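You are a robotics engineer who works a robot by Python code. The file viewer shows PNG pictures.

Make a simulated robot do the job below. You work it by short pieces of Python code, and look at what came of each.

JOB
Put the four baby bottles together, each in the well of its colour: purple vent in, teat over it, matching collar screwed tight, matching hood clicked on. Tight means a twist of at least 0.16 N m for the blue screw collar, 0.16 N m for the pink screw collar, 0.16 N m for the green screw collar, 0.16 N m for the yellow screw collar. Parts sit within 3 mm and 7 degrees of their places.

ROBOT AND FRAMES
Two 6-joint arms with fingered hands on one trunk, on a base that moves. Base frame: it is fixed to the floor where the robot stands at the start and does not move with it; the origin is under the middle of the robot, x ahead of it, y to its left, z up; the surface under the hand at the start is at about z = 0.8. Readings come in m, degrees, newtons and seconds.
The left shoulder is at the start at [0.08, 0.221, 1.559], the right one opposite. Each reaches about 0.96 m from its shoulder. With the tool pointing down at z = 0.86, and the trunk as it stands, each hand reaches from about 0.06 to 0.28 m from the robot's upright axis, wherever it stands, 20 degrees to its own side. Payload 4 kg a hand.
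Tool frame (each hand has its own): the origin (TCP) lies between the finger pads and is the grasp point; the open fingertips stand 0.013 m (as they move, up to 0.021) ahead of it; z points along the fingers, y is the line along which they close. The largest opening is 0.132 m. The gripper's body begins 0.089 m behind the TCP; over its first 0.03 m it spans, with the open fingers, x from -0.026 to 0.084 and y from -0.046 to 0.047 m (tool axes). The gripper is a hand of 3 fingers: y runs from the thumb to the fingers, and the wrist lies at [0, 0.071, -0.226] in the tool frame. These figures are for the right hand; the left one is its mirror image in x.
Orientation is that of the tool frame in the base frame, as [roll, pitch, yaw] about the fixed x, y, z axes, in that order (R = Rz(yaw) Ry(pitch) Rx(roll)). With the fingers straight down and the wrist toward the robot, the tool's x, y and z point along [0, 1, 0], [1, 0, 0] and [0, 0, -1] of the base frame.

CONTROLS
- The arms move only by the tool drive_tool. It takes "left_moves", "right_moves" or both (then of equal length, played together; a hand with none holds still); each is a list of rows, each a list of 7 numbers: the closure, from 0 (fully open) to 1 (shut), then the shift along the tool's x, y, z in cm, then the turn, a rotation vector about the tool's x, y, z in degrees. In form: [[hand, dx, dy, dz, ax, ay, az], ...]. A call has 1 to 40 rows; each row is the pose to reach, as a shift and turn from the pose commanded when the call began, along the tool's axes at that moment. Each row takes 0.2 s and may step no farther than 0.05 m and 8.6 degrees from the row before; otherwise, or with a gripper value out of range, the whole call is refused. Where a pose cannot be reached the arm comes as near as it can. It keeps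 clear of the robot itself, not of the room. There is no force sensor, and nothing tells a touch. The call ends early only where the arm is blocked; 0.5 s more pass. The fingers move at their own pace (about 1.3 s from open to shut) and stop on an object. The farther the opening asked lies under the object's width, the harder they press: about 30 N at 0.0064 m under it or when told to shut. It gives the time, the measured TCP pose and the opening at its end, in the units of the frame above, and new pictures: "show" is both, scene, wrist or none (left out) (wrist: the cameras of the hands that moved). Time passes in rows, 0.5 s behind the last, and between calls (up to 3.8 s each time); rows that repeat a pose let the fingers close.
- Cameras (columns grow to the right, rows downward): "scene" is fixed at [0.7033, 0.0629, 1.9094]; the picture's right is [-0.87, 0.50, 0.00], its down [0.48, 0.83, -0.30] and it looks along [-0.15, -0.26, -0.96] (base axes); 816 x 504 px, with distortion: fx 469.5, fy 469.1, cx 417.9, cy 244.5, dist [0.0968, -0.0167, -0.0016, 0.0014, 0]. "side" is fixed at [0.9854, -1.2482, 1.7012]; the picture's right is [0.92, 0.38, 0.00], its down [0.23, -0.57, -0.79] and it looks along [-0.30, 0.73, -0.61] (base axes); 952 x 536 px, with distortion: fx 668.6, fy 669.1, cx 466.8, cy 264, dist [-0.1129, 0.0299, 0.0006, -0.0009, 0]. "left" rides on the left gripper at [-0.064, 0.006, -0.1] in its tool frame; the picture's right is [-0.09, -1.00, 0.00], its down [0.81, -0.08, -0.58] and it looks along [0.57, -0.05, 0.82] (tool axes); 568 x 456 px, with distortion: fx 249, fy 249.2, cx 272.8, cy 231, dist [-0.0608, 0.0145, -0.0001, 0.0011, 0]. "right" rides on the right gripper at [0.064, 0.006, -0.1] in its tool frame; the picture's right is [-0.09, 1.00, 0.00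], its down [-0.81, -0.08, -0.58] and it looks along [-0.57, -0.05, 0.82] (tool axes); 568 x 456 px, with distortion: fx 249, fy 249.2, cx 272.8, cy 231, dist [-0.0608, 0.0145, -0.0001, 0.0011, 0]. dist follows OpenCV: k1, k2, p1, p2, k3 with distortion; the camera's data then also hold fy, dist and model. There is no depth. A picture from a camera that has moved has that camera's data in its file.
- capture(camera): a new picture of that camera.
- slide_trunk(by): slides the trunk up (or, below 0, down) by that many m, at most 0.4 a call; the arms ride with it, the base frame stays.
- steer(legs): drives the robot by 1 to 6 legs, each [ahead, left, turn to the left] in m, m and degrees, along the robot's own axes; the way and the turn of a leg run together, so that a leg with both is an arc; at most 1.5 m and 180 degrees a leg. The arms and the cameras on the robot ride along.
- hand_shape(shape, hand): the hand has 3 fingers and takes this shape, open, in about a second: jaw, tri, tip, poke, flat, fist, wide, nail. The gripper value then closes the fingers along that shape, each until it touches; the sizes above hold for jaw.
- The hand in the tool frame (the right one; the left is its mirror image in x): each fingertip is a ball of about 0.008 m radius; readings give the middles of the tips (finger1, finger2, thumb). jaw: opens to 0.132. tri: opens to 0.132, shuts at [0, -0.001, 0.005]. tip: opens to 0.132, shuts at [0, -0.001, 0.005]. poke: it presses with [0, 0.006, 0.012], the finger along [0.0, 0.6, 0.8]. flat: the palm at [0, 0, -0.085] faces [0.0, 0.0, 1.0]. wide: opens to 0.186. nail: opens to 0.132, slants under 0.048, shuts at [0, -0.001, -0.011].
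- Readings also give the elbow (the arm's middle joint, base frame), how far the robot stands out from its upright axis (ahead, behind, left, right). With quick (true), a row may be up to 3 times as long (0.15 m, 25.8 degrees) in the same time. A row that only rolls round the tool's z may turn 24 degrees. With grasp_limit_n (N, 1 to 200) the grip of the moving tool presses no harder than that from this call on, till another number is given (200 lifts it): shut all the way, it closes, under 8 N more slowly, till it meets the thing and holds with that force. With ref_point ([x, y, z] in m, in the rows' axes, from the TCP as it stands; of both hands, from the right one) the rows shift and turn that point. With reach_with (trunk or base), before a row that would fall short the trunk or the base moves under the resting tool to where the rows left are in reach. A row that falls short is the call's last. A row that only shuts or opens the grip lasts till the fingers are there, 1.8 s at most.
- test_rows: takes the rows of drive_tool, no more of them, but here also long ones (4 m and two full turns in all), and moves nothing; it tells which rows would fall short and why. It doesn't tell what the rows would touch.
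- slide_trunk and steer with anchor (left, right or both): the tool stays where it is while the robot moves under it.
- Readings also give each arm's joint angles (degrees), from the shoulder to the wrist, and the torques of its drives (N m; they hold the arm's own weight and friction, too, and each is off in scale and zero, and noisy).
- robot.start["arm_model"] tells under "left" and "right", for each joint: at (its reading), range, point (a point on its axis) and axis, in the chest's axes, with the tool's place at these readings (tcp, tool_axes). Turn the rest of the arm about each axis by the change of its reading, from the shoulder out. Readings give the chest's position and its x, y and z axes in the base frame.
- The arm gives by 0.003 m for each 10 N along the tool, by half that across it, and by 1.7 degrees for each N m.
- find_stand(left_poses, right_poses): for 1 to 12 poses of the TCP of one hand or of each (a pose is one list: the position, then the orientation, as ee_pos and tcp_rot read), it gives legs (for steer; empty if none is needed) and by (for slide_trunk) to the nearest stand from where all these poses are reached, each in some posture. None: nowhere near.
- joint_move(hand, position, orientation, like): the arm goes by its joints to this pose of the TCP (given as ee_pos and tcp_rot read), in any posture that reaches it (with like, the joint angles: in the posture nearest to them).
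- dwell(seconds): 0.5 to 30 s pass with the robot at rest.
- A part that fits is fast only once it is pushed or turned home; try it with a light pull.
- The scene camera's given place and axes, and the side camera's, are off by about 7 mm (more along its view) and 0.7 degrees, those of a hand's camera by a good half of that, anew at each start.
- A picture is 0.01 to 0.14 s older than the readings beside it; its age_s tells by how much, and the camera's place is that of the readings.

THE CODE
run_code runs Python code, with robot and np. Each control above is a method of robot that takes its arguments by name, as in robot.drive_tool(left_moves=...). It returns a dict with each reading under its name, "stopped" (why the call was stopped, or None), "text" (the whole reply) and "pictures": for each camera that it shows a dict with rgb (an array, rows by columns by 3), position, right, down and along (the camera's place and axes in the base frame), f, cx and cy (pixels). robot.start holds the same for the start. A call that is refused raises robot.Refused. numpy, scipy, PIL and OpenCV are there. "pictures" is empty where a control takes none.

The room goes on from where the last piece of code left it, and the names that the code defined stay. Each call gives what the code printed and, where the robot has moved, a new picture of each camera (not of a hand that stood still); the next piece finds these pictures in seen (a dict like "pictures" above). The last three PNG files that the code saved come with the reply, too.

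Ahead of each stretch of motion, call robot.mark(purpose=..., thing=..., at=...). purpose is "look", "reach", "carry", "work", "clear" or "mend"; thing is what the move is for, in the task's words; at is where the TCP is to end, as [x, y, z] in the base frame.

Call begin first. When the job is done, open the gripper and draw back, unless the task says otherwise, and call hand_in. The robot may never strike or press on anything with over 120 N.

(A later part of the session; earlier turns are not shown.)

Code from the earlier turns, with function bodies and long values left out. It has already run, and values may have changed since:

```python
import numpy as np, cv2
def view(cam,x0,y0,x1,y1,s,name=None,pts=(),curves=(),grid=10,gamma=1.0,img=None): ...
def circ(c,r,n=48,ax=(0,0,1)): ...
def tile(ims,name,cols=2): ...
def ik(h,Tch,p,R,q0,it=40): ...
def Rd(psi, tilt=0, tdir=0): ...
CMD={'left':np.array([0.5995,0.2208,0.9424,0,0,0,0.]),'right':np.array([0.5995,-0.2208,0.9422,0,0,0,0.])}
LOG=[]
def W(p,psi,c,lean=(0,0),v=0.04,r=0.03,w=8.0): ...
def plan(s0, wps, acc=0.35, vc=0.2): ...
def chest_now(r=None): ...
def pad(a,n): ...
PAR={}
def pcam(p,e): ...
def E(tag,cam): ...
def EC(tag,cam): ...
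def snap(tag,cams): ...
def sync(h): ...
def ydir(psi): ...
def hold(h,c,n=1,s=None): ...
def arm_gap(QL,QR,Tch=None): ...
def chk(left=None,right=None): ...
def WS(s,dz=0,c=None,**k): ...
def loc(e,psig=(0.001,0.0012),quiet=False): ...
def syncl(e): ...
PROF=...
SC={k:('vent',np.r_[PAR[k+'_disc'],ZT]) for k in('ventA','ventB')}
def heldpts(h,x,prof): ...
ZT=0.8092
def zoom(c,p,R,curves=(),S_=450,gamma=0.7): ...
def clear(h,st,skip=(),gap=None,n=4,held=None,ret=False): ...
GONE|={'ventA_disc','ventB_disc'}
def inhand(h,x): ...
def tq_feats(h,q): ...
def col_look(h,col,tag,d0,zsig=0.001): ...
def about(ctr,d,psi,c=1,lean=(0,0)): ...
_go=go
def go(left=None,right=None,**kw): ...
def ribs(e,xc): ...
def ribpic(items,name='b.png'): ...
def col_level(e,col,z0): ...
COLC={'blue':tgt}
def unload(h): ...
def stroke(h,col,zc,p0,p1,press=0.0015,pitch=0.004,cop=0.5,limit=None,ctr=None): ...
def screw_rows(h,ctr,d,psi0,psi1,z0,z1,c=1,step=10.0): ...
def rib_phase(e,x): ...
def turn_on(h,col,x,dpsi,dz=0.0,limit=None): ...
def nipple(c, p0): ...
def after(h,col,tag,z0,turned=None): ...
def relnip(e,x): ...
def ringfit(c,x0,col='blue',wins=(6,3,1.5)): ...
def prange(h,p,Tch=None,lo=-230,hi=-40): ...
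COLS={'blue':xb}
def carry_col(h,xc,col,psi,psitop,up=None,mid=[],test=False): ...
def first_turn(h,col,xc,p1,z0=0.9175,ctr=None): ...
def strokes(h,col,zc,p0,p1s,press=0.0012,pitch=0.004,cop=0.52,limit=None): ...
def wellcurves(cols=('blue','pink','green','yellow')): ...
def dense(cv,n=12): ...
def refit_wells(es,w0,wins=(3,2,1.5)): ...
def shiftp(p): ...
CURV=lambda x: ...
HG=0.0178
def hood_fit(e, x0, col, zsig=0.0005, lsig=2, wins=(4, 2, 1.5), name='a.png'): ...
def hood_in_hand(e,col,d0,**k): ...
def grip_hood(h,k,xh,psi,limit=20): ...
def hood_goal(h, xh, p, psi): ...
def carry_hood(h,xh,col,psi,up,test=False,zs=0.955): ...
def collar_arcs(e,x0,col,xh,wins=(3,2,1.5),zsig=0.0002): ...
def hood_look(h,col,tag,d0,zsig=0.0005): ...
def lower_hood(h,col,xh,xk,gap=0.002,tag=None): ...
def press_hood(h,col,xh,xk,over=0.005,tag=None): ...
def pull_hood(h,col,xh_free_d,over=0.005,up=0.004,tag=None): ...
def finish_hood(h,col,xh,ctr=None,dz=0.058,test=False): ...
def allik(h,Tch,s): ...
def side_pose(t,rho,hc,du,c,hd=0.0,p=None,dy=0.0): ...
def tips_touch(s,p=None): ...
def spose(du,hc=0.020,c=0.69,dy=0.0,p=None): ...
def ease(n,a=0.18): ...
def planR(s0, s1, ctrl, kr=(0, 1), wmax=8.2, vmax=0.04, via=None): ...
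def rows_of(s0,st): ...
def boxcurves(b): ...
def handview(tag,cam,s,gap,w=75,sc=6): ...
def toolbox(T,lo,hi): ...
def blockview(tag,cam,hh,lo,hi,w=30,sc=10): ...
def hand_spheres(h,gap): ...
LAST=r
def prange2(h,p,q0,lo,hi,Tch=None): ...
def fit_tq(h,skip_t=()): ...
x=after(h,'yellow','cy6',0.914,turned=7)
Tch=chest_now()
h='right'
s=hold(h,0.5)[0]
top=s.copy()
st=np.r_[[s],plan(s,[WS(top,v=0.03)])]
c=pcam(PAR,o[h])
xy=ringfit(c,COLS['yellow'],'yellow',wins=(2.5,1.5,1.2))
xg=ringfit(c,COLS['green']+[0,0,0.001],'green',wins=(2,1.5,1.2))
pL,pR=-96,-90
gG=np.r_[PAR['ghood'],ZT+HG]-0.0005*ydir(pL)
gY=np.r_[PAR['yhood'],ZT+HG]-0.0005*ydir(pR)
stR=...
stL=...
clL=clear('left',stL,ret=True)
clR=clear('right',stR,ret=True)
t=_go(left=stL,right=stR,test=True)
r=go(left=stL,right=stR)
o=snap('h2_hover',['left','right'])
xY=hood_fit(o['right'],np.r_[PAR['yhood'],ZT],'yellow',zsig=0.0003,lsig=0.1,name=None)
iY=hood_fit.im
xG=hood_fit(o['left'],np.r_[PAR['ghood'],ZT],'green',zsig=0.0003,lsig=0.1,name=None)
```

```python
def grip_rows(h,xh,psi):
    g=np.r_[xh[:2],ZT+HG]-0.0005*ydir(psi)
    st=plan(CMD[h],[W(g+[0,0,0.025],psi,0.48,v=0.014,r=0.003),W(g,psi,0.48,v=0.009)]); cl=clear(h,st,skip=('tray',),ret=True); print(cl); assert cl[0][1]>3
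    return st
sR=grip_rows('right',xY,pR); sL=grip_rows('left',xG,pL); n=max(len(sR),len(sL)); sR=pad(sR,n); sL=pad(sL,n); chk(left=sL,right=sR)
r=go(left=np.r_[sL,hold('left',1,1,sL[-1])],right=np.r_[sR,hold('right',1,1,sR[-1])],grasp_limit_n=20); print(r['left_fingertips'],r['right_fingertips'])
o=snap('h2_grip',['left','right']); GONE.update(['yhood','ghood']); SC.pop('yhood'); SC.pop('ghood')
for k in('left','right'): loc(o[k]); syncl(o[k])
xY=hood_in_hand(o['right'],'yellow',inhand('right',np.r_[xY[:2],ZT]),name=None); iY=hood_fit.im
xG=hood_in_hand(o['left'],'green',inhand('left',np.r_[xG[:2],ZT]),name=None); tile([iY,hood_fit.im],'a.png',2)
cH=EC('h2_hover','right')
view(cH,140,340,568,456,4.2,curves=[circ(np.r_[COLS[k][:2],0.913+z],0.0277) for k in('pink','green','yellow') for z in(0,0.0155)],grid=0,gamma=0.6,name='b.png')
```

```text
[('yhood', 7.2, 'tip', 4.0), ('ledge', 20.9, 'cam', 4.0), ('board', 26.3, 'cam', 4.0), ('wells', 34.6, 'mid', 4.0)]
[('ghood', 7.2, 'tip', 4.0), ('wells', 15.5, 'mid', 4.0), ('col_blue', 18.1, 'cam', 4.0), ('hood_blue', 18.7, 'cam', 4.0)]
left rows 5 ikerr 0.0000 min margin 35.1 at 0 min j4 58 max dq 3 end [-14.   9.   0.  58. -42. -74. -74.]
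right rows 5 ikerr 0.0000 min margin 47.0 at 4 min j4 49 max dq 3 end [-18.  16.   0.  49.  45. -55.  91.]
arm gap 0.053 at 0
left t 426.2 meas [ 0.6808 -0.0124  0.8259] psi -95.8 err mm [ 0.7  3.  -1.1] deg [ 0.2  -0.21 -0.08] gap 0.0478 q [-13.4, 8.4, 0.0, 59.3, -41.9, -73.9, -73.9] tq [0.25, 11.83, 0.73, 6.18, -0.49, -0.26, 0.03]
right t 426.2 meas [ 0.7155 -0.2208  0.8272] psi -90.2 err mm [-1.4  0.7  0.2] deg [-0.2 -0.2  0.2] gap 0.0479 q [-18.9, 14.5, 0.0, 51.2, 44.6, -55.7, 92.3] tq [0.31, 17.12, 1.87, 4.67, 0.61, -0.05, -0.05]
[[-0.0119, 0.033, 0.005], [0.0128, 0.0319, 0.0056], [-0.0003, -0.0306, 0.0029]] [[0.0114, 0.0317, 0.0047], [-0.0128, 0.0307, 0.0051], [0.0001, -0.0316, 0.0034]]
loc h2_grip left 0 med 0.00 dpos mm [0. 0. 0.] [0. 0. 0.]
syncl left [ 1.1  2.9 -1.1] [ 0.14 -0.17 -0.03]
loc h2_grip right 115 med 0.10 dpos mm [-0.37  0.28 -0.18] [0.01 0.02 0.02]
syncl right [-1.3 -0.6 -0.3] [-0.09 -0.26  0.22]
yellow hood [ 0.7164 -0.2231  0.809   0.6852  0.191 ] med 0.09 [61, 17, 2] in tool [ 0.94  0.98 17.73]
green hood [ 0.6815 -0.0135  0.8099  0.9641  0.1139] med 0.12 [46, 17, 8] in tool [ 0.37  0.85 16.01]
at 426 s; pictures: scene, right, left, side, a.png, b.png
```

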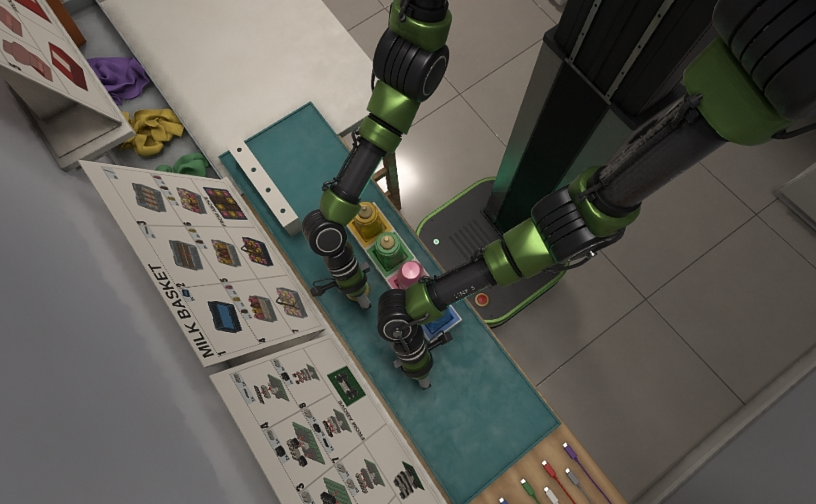

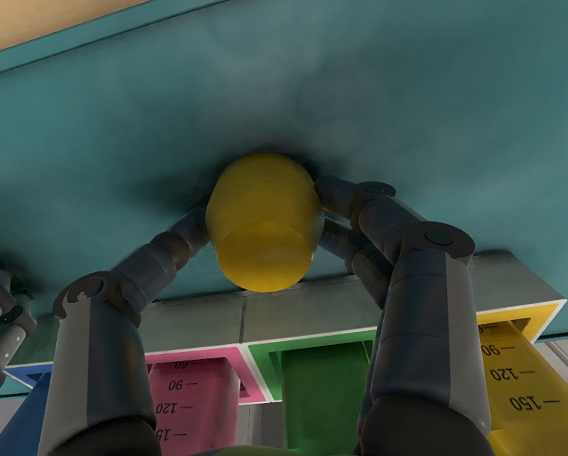

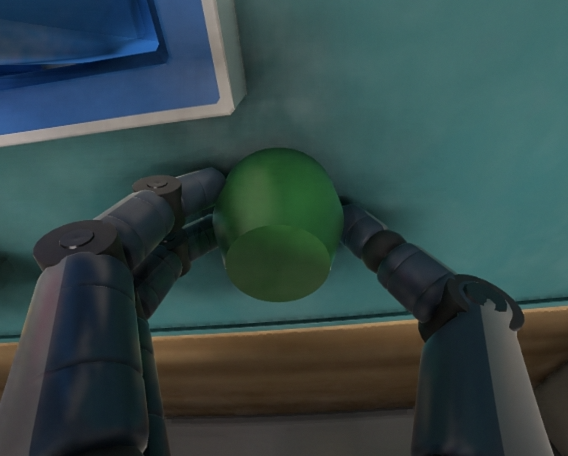

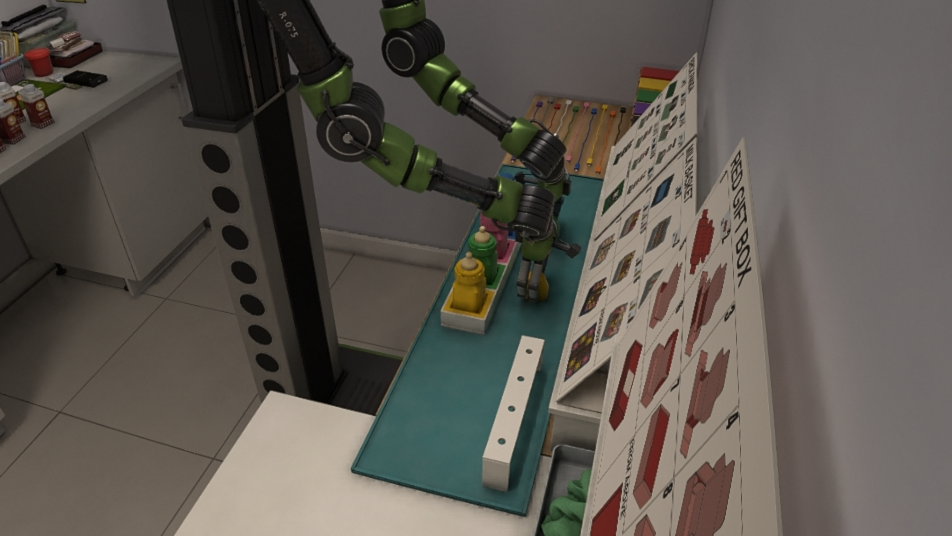

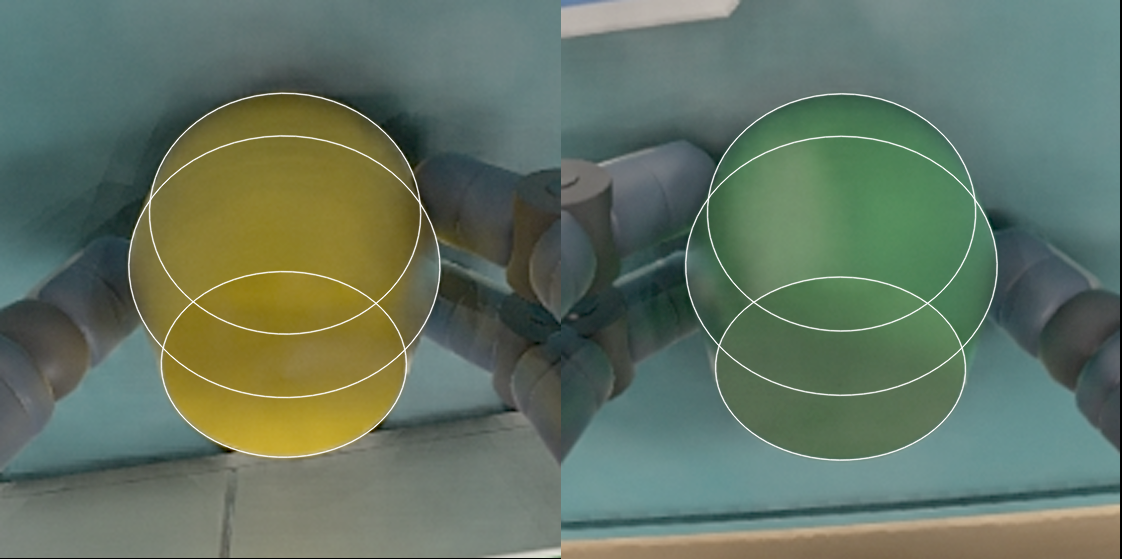

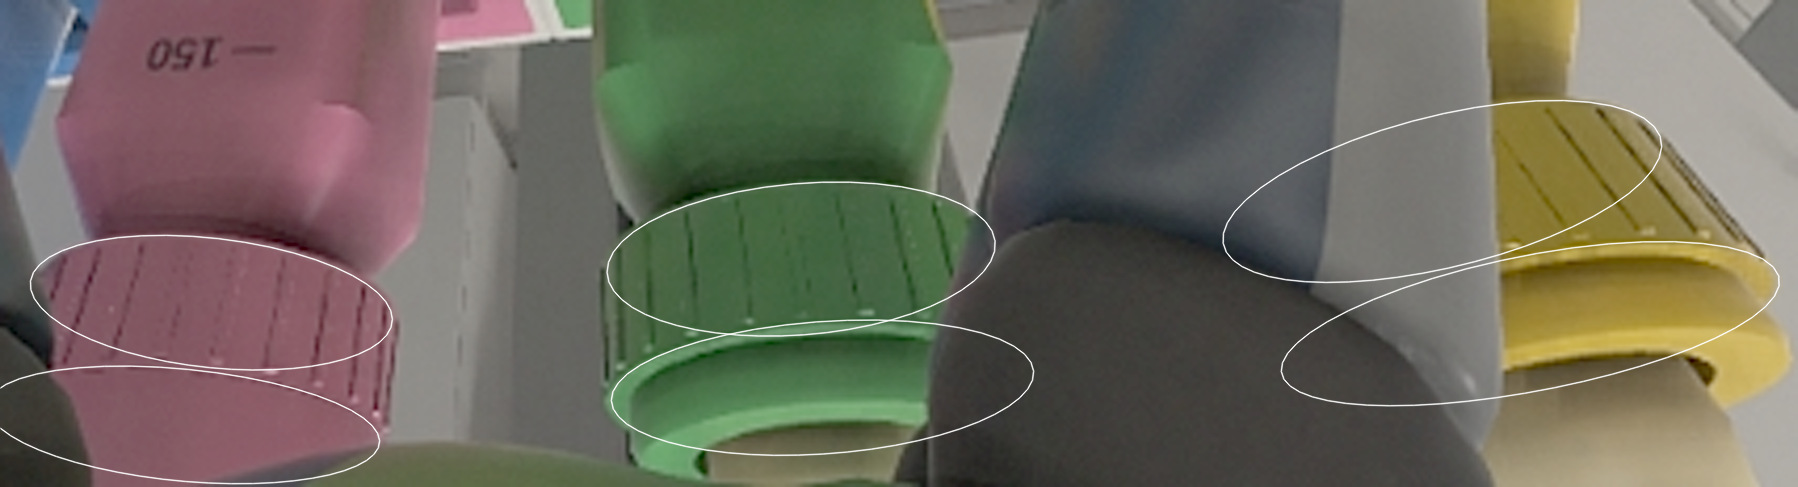

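```python
h='right'; COLS['yellow'][2]=0.9133; COLS['green'][2]=0.913; COLS['yellow'][:2]=[0.6186,-0.3376]
s0=CMD[h].copy()
upY=[WS(s0,0.015,v=0.012,r=0.005),W(s0[:3]+[-0.005,-0.06,0.09],-98,1,v=0.035,r=0.05),W([0.685,-0.325,1.01],-108,1,v=0.035,r=0.035)]
carry_hood(h,xY,'yellow',-118,upY,test=True)
```

```text
right rows 14 ikerr 0.0000 min margin 32.0 at 10 min j4 53 max dq 9 end [-10. -17.   0. 111.  29. -68. 129.]
arm gap 0.058 at 0
[('teat_yellow', 16.6, 'held', 13.0), ('col_yellow', 20.3, 'held', 13.0), ('ventA', 26.2, 'held', 13.0), ('ledge', 28.5, 'cam', 0.0), ('wells', 29.8, 'held', 2.0)]
every row is in reach
right fingertips at the last pose, as now bent (base frame): [[0.614, -0.369, 0.967], [0.593, -0.357, 0.967], [0.633, -0.307, 0.968]]
at 426 s; pictures: scene, side
```

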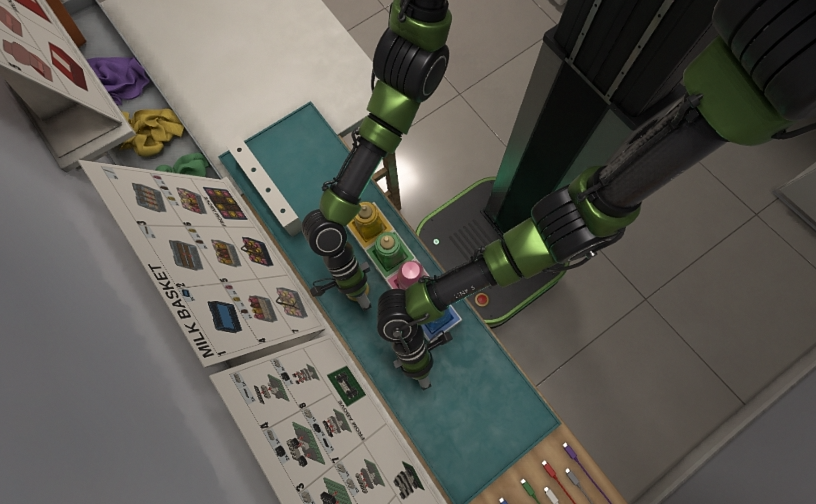

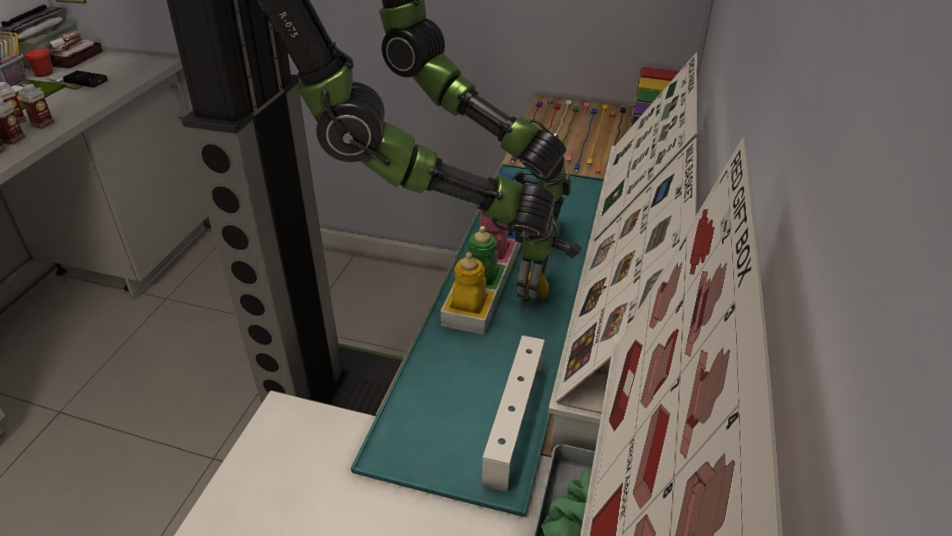

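```python
xh,xk=carry_hood(h,xY,'yellow',-118,upY)
```

```text
right rows 14 ikerr 0.0000 min margin 32.0 at 10 min j4 53 max dq 9 end [-10. -17.   0. 111.  29. -68. 129.]
arm gap 0.058 at 0
[('teat_yellow', 16.6, 'held', 13.0), ('col_yellow', 20.3, 'held', 13.0), ('ventA', 26.2, 'held', 13.0), ('ledge', 28.5, 'cam', 0.0), ('wells', 29.8, 'held', 2.0)]
right t 429.6 meas [ 0.6169 -0.3354  0.9717] psi -117.8 err mm [-1.5  0.6 -1. ] deg [ 0.2   0.24 -0.28] gap 0.0476 q [-10.2, -17.3, 0.0, 111.1, 29.7, -67.0, 128.8] tq [0.7, 4.24, 1.95, 5.44, 0.61, 0.22, -0.08]
loc hyellow_near right 119 med 0.10 dpos mm [-0.22 -0.16  0.39] [ 0.   -0.03  0.05]
syncl right [-0.7 -0.9 -1.3] [ 0.22  0.33 -0.21]
yellow hood [ 0.6182 -0.3386  0.9536  0.206  -0.5692] med 0.14 [70, 17, 4] in tool [ 1.24  0.99 17.85]
wrench right F [ 0.5  0.4 -1.2] Mz 0.025 (se Fz 1.4 Mz 0.059) dtq [ 0.39 -0.81 -0.4   0.13  0.07 -0.03]
collar arcs [ 0.6186 -0.3375  0.9133] med 0.27 [15, 26, 10]
hood-collar mm [-0.3956 -1.0147 24.7748] collar-COLS [0.0105 0.0564 0.0236]
at 430 s; pictures: scene, right, side, a.png
```

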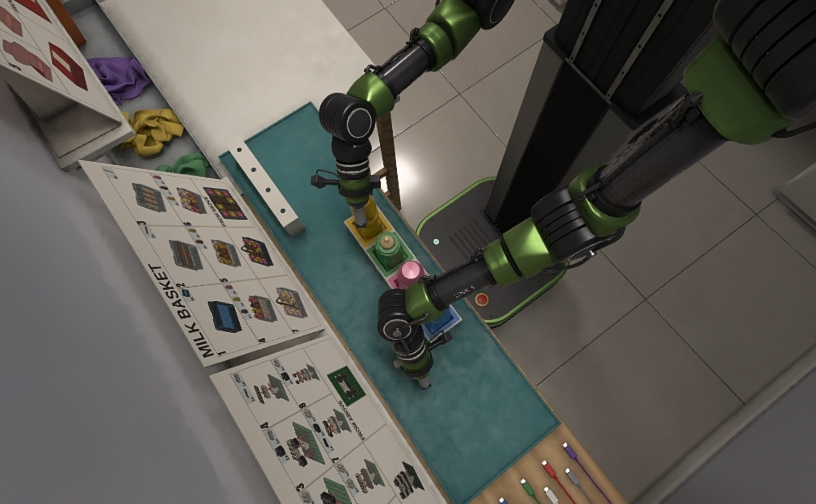

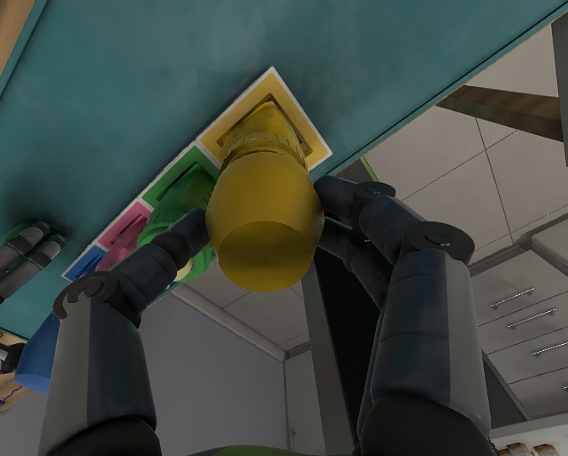

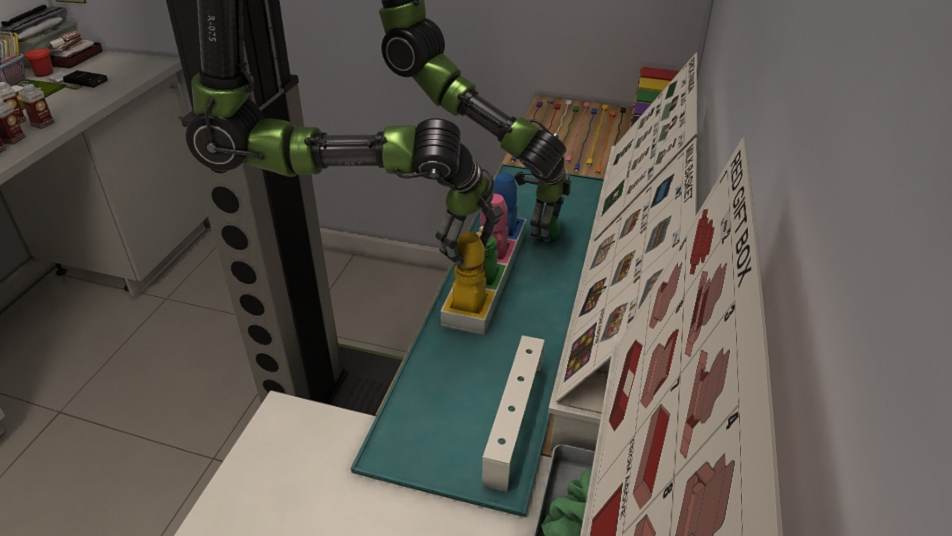

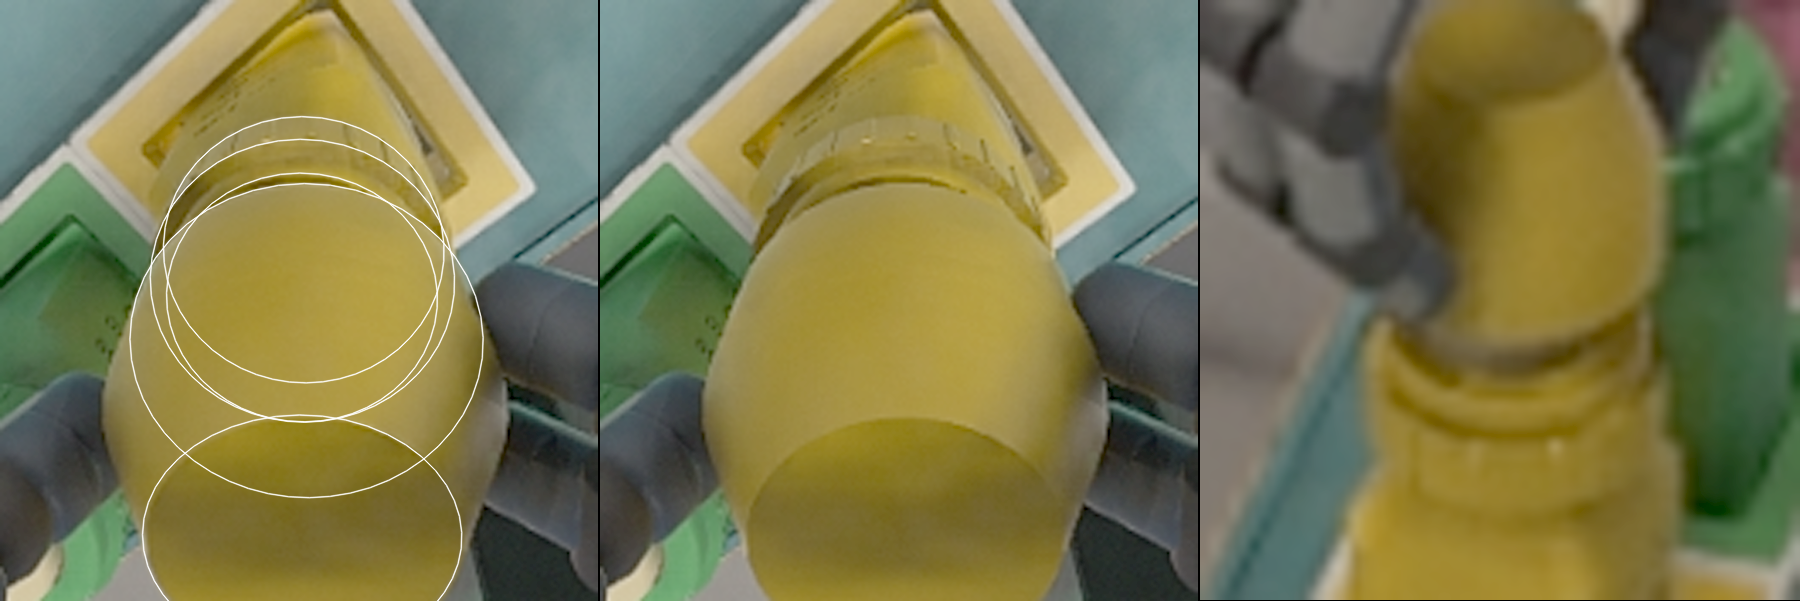

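```python
xh,xk=lower_hood(h,'yellow',xh,xk)
```

```text
right rows 5 ikerr 0.0000 min margin 37.8 at 0 min j4 106 max dq 1 end [-10. -16.   0. 106.  31. -65. 127.]
right t 431.1 meas [ 0.6193 -0.3348  0.9493] psi -117.8 err mm [1.1 1.1 0.6] deg [-0.02 -0.31 -0.18] gap 0.0476 q [-10.6, -16.6, 0.0, 106.9, 29.9, -64.2, 127.5] tq [0.63, 4.8, 1.96, 5.67, 0.43, 0.29, -0.13]
loc hyellow_on right 119 med 0.08 dpos mm [0.48 0.47 0.33] [ 0.   -0.02  0.05]
syncl right [0.9 0.2 1.7] [-0.03 -0.32 -0.2 ]
yellow hood [ 0.6193 -0.3372  0.9324  0.2336  0.4529] med 0.14 [63, 14, 4] in tool [ 0.82  0.86 17.92]
wrench right F [ 0.8 -0.1 -0.9] Mz 0.017 (se Fz 1.4 Mz 0.058) dtq [ 0.32 -0.51 -0.08 -0.04  0.15 -0.08]
collar arcs [ 0.6189 -0.3372  0.9133] med 0.08 [19, 0, 0]
hood-collar mm [0.3149 0.0133 3.6018] collar-COLS [ 0.3384  0.3555 -0.0007]
at 431 s; pictures: scene, right, side, a.png
```

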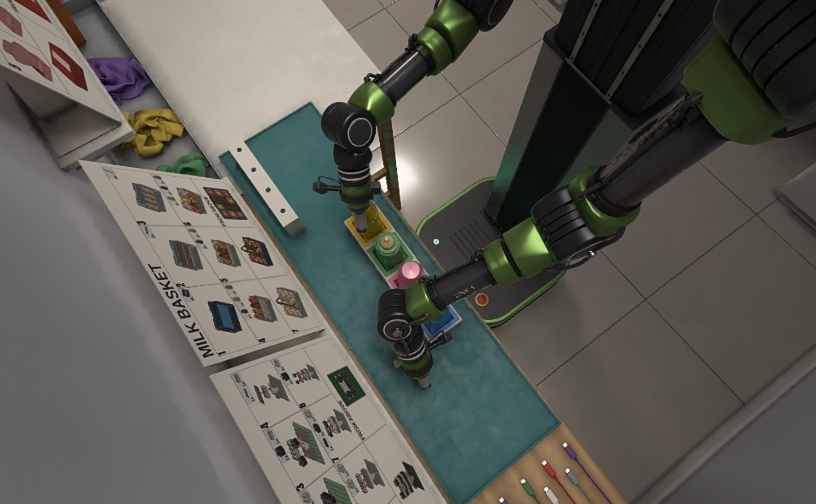

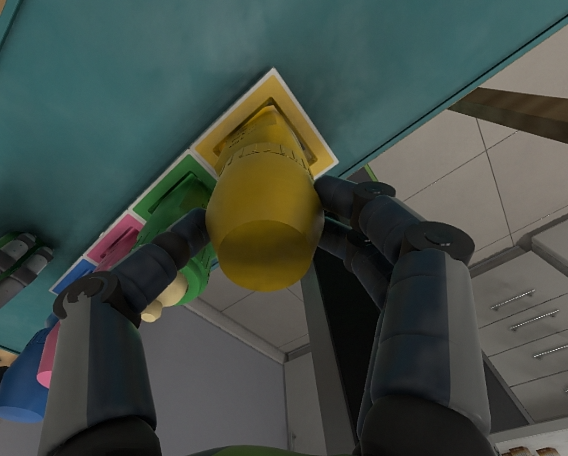

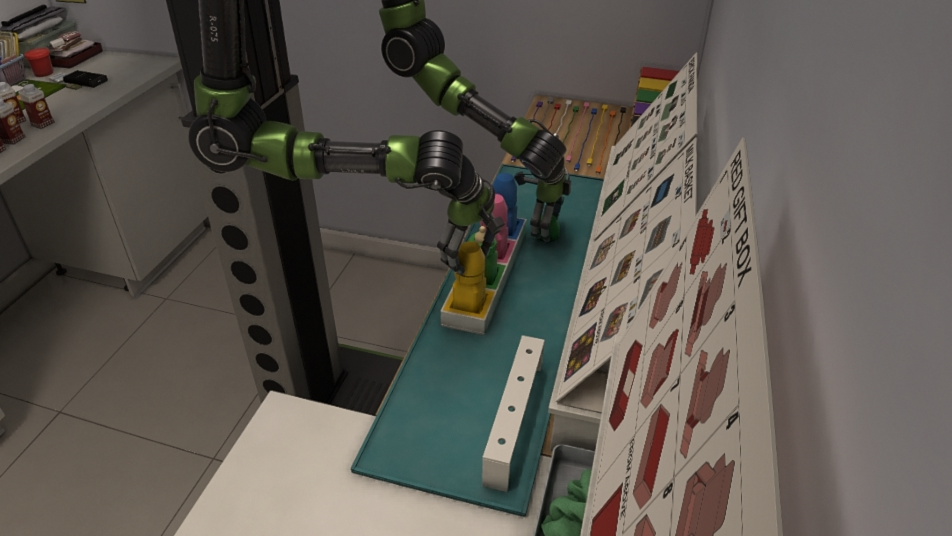

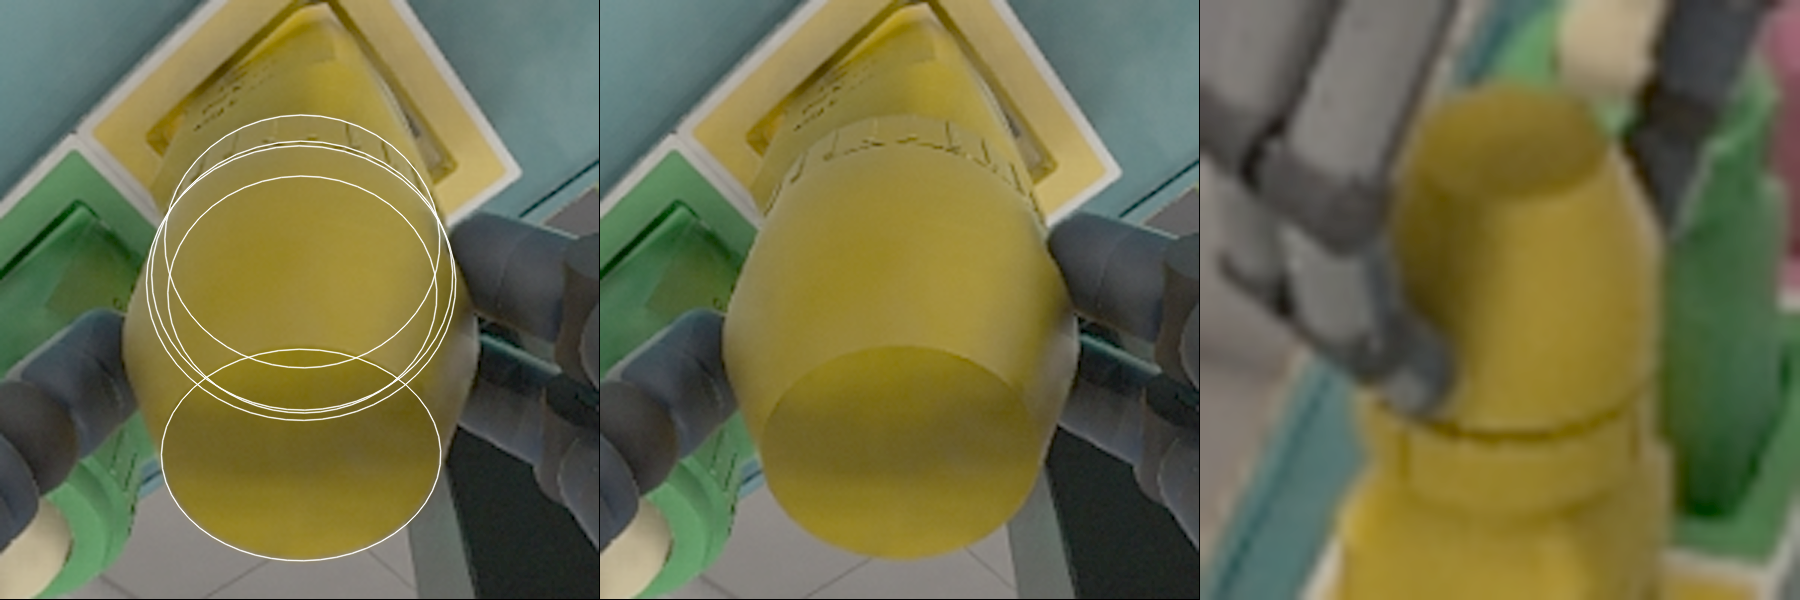

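```python
d_free=inhand(h,xh)
xh2,xk2=press_hood(h,'yellow',xh,xk)
```

```text
right t 432.1 meas [ 0.6179 -0.3331  0.945 ] psi -117.9 err mm [-0.8  2.6  3.3] deg [-0.09  0.29  0.34] gap 0.0478 q [-10.6, -16.5, 0.0, 106.1, 30.0, -63.5, 127.2] tq [-0.01, 1.66, 1.89, 0.65, -0.42, 0.16, -0.15]
[[0.0114, 0.0317, 0.0047], [-0.0128, 0.0307, 0.0051], [-0.0001, -0.0313, 0.0031]]
loc hyellow_press right 119 med 0.08 dpos mm [ 1.24 -0.59  0.25] [-0.02 -0.02  0.04]
syncl right [0.2 0.6 4.9] [0.02 0.11 0.3 ]
yellow hood [ 0.6191 -0.3371  0.93   -0.3232 -0.1683] med 0.12 [67, 9, 5] in tool [ 1.19  1.35 16.68]
wrench right F [  2.5   0.3 -15.6] Mz -0.114 (se Fz 1.4 Mz 0.058) dtq [-0.32 -3.69 -5.09 -0.89  0.02 -0.1 ]
collar arcs [ 0.619  -0.3371  0.9133] med 0.12 [17, 0, 0]
hood-collar mm [0.1325 0.0323 1.1556] collar-COLS [ 0.4013  0.4182 -0.0038]
at 432 s; pictures: scene, right, side, a.png
```

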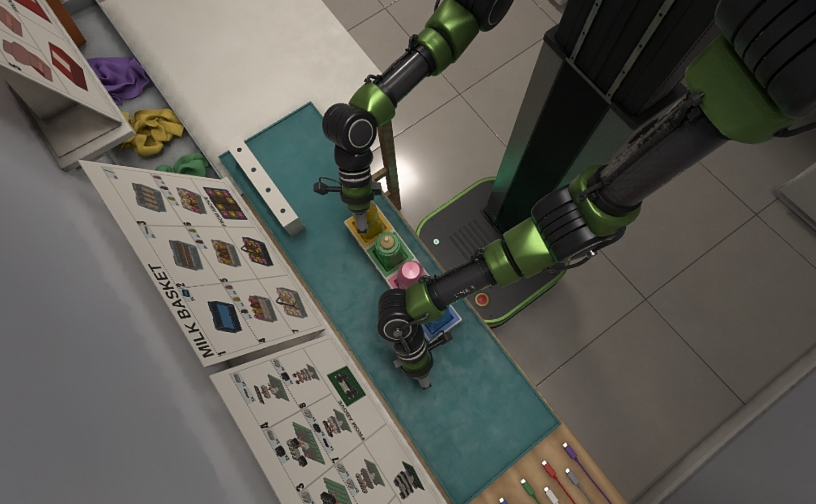

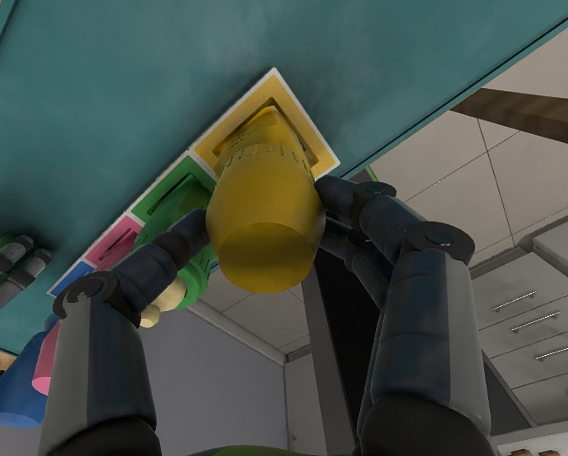

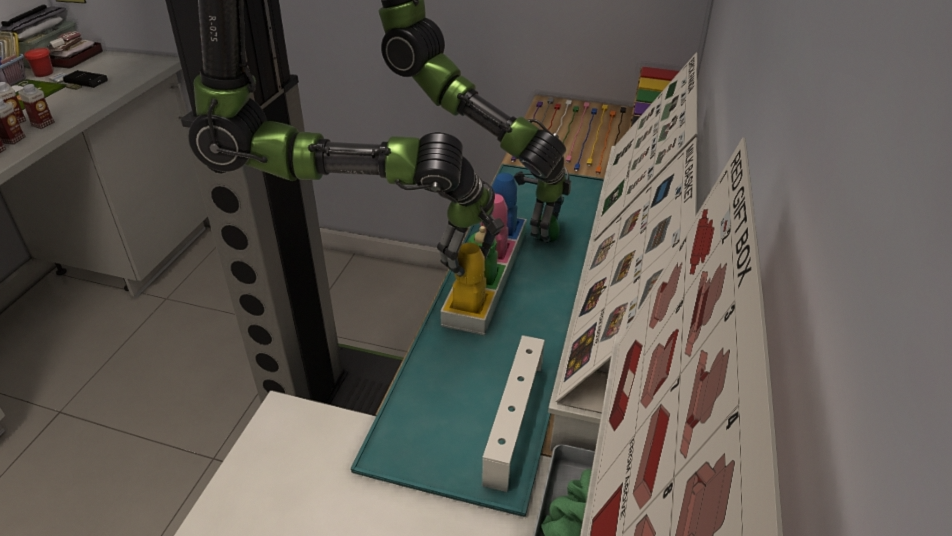

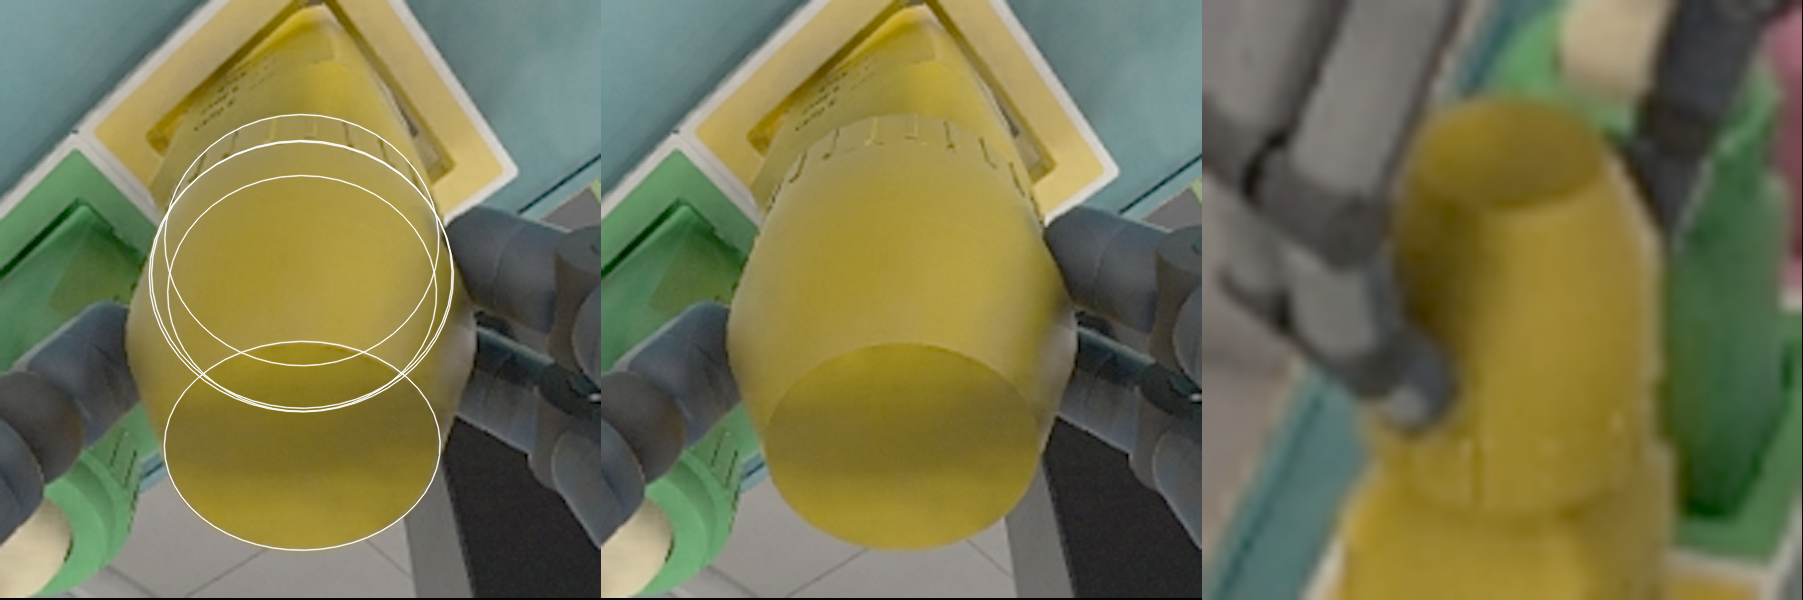

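```python
xh3,xk3=pull_hood(h,'yellow',d_free,up=0.005)
```

```text
right t 433.3 meas [ 0.6181 -0.3341  0.9497] psi -117.8 err mm [-0.6  1.6 -2. ] deg [0.01 0.24 0.48] gap 0.0477 q [-10.7, -16.7, 0.0, 107.0, 29.7, -64.2, 127.7] tq [-0.25, 6.45, 1.69, 6.39, 0.51, 0.18, -0.03]
loc hyellow_pull right 116 med 0.06 dpos mm [ 0.58 -0.65  0.21] [-0.01 -0.01  0.01]
syncl right [-0.1  0.4 -1.5] [0.02 0.2  0.48]
yellow hood [ 0.6189 -0.3373  0.9325 -0.1739 -0.2243] med 0.15 [67, 8, 4] in tool [ 1.25  1.33 17.77]
wrench right F [-0.   0.3  1.5] Mz -0.001 (se Fz 1.4 Mz 0.058) dtq [-0.56  1.18  0.64  0.04  0.04  0.02]
collar arcs [ 0.6183 -0.3369  0.9133] med 0.12 [18, 0, 0]
hood-collar mm [ 0.5392 -0.3761  3.6429] collar-COLS [-0.285   0.6184 -0.0008]
at 433 s; pictures: scene, right, side, a.png
```

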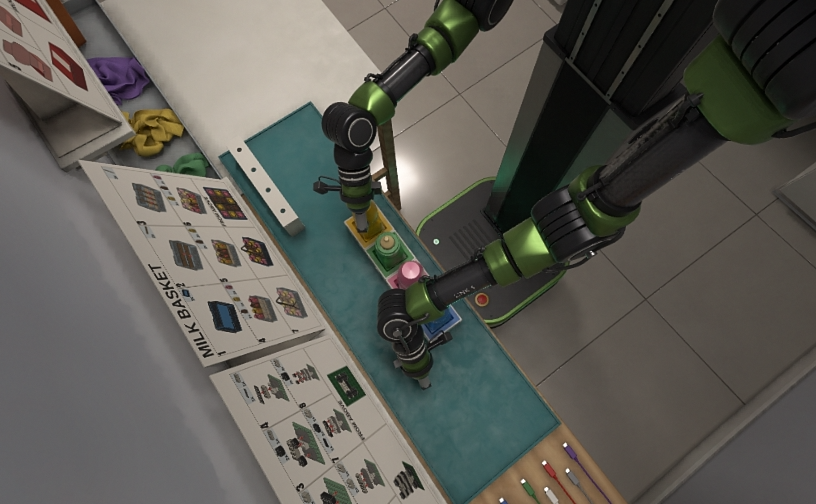

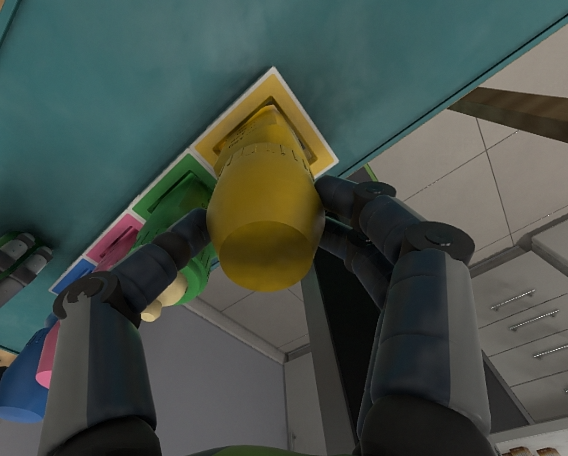

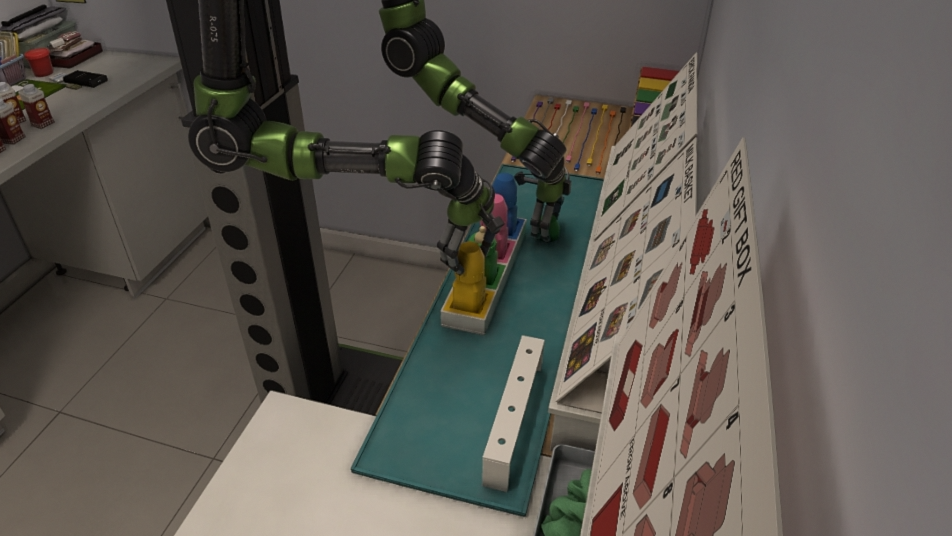

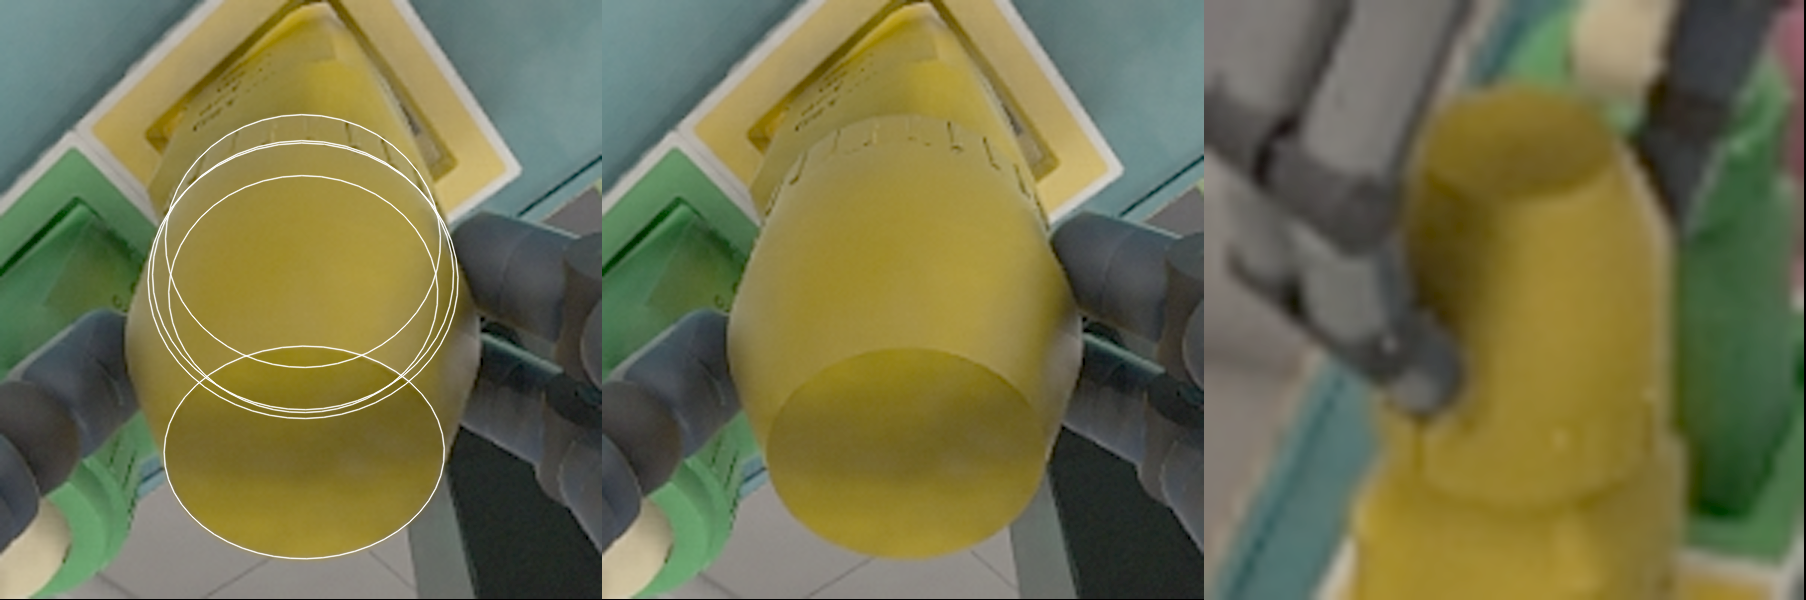

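```python
xh3[2]-=0.0012
finish_hood(h,'yellow',xh3)
h='left'; s0=CMD[h].copy(); tg=COLS['green'][:2]; psiG=-182
upG=[WS(s0,0.015,v=0.012,r=0.005),W(s0[:3]+[0.008,0,0.10],-97,1,v=0.035,r=0.04),W([0.692,-0.04,1.02],-112,1,r=0.05),WS(hood_goal(h,xG,np.r_[0.655,-0.225,1.0],-165),r=0.03)]
stL=plan(s0,upG+[WS(hood_goal(h,xG,np.r_[tg,0.99],psiG),v=0.03,r=0.012),WS(hood_goal(h,xG,np.r_[tg,0.955],psiG),v=0.01)])
stR=plan(CMD['right'],[W([0.612,-0.40,1.03],-114,0.45,r=0.04,v=0.03),W([0.57,-0.56,1.04],-110,0.45,v=0.03)])
chk(left=stL,right=stR); print(clear(h,stL,gap=0.051,held=heldpts(h,xG,PROF['hood']),skip=('tray',),ret=True,n=6)); print(clear('right',stR,ret=True))
t=_go(left=stL,right=stR,test=True)
```

```text
right rows 7 ikerr 0.0000 min margin 31.4 at 6 min j4 106 max dq 3 end [-10. -16.   0. 116.  28. -72. 132.]
clear right [('hood_yellow', 8.4, 'tip', 0.0), ('col_yellow', 13.3, 'tip', 0.0), ('teat_yellow', 19.4, 'tip', 0.0), ('col_green', 20.5, 'tip', 0.0)]
right t 436.0 meas [ 0.619  -0.3347  1.0044] psi -117.7 err mm [ 0.4  0.6 -0.7] deg [ 0.1   0.04 -0.23] gap 0.0718 q [-10.6, -16.7, 0.0, 116.3, 28.1, -72.2, 132.3] tq [0.01, 5.39, 1.61, 5.98, 0.36, 0.11, -0.02]
loc hyellow_done right 135 med 0.11 dpos mm [ 0.46 -0.83 -0.37] [-0.02 -0.04  0.03]
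syncl right [ 1.2 -0.3 -0.7] [-0.01  0.12 -0.1 ]
yellow hood [ 0.6186 -0.3377  0.9293 -0.6121 -0.1963] med 0.12 [55, 9, 0] in tool [-0.04  1.03 75.15]
hood-well [-0.3815 -0.3055]
left rows 20 ikerr 0.0000 min margin 24.5 at 6 min j4 61 max dq 7 end [ -45.   -6.    0.  101.  -25.  -64. -138.]
right rows 10 ikerr 0.0000 min margin 3.9 at 9 min j4 117 max dq 6 end [  41.  -16.    0.  121.   42. -111.   88.]
arm gap 0.126 at 0
[('teat_green', 15.8, 'held', 19.0), ('wells', 18.8, 'tip', 0.0), ('col_green', 20.5, 'held', 19.0), ('hood_blue', 21.9, 'cam', 0.0), ('col_blue', 23.5, 'cam', 0.0), ('ventB', 27.1, 'held', 19.0)]
[('hood_yellow', 26.2, 'tip', 0.5), ('teat_yellow', 41.2, 'tip', 0.5), ('col_yellow', 61.4, 'tip', 0.0), ('teat_green', 62.6, 'tip', 0.0)]
every row is in reach
left fingertips at the last pose, as now bent (base frame): [[0.579, -0.237, 0.966], [0.578, -0.261, 0.966], [0.641, -0.251, 0.967]]
right fingertips at the last pose, as now bent (base frame): [[0.563, -0.604, 1.036], [0.541, -0.596, 1.036], [0.583, -0.516, 1.037]]
at 436 s; pictures: scene, right, side, b.png
```

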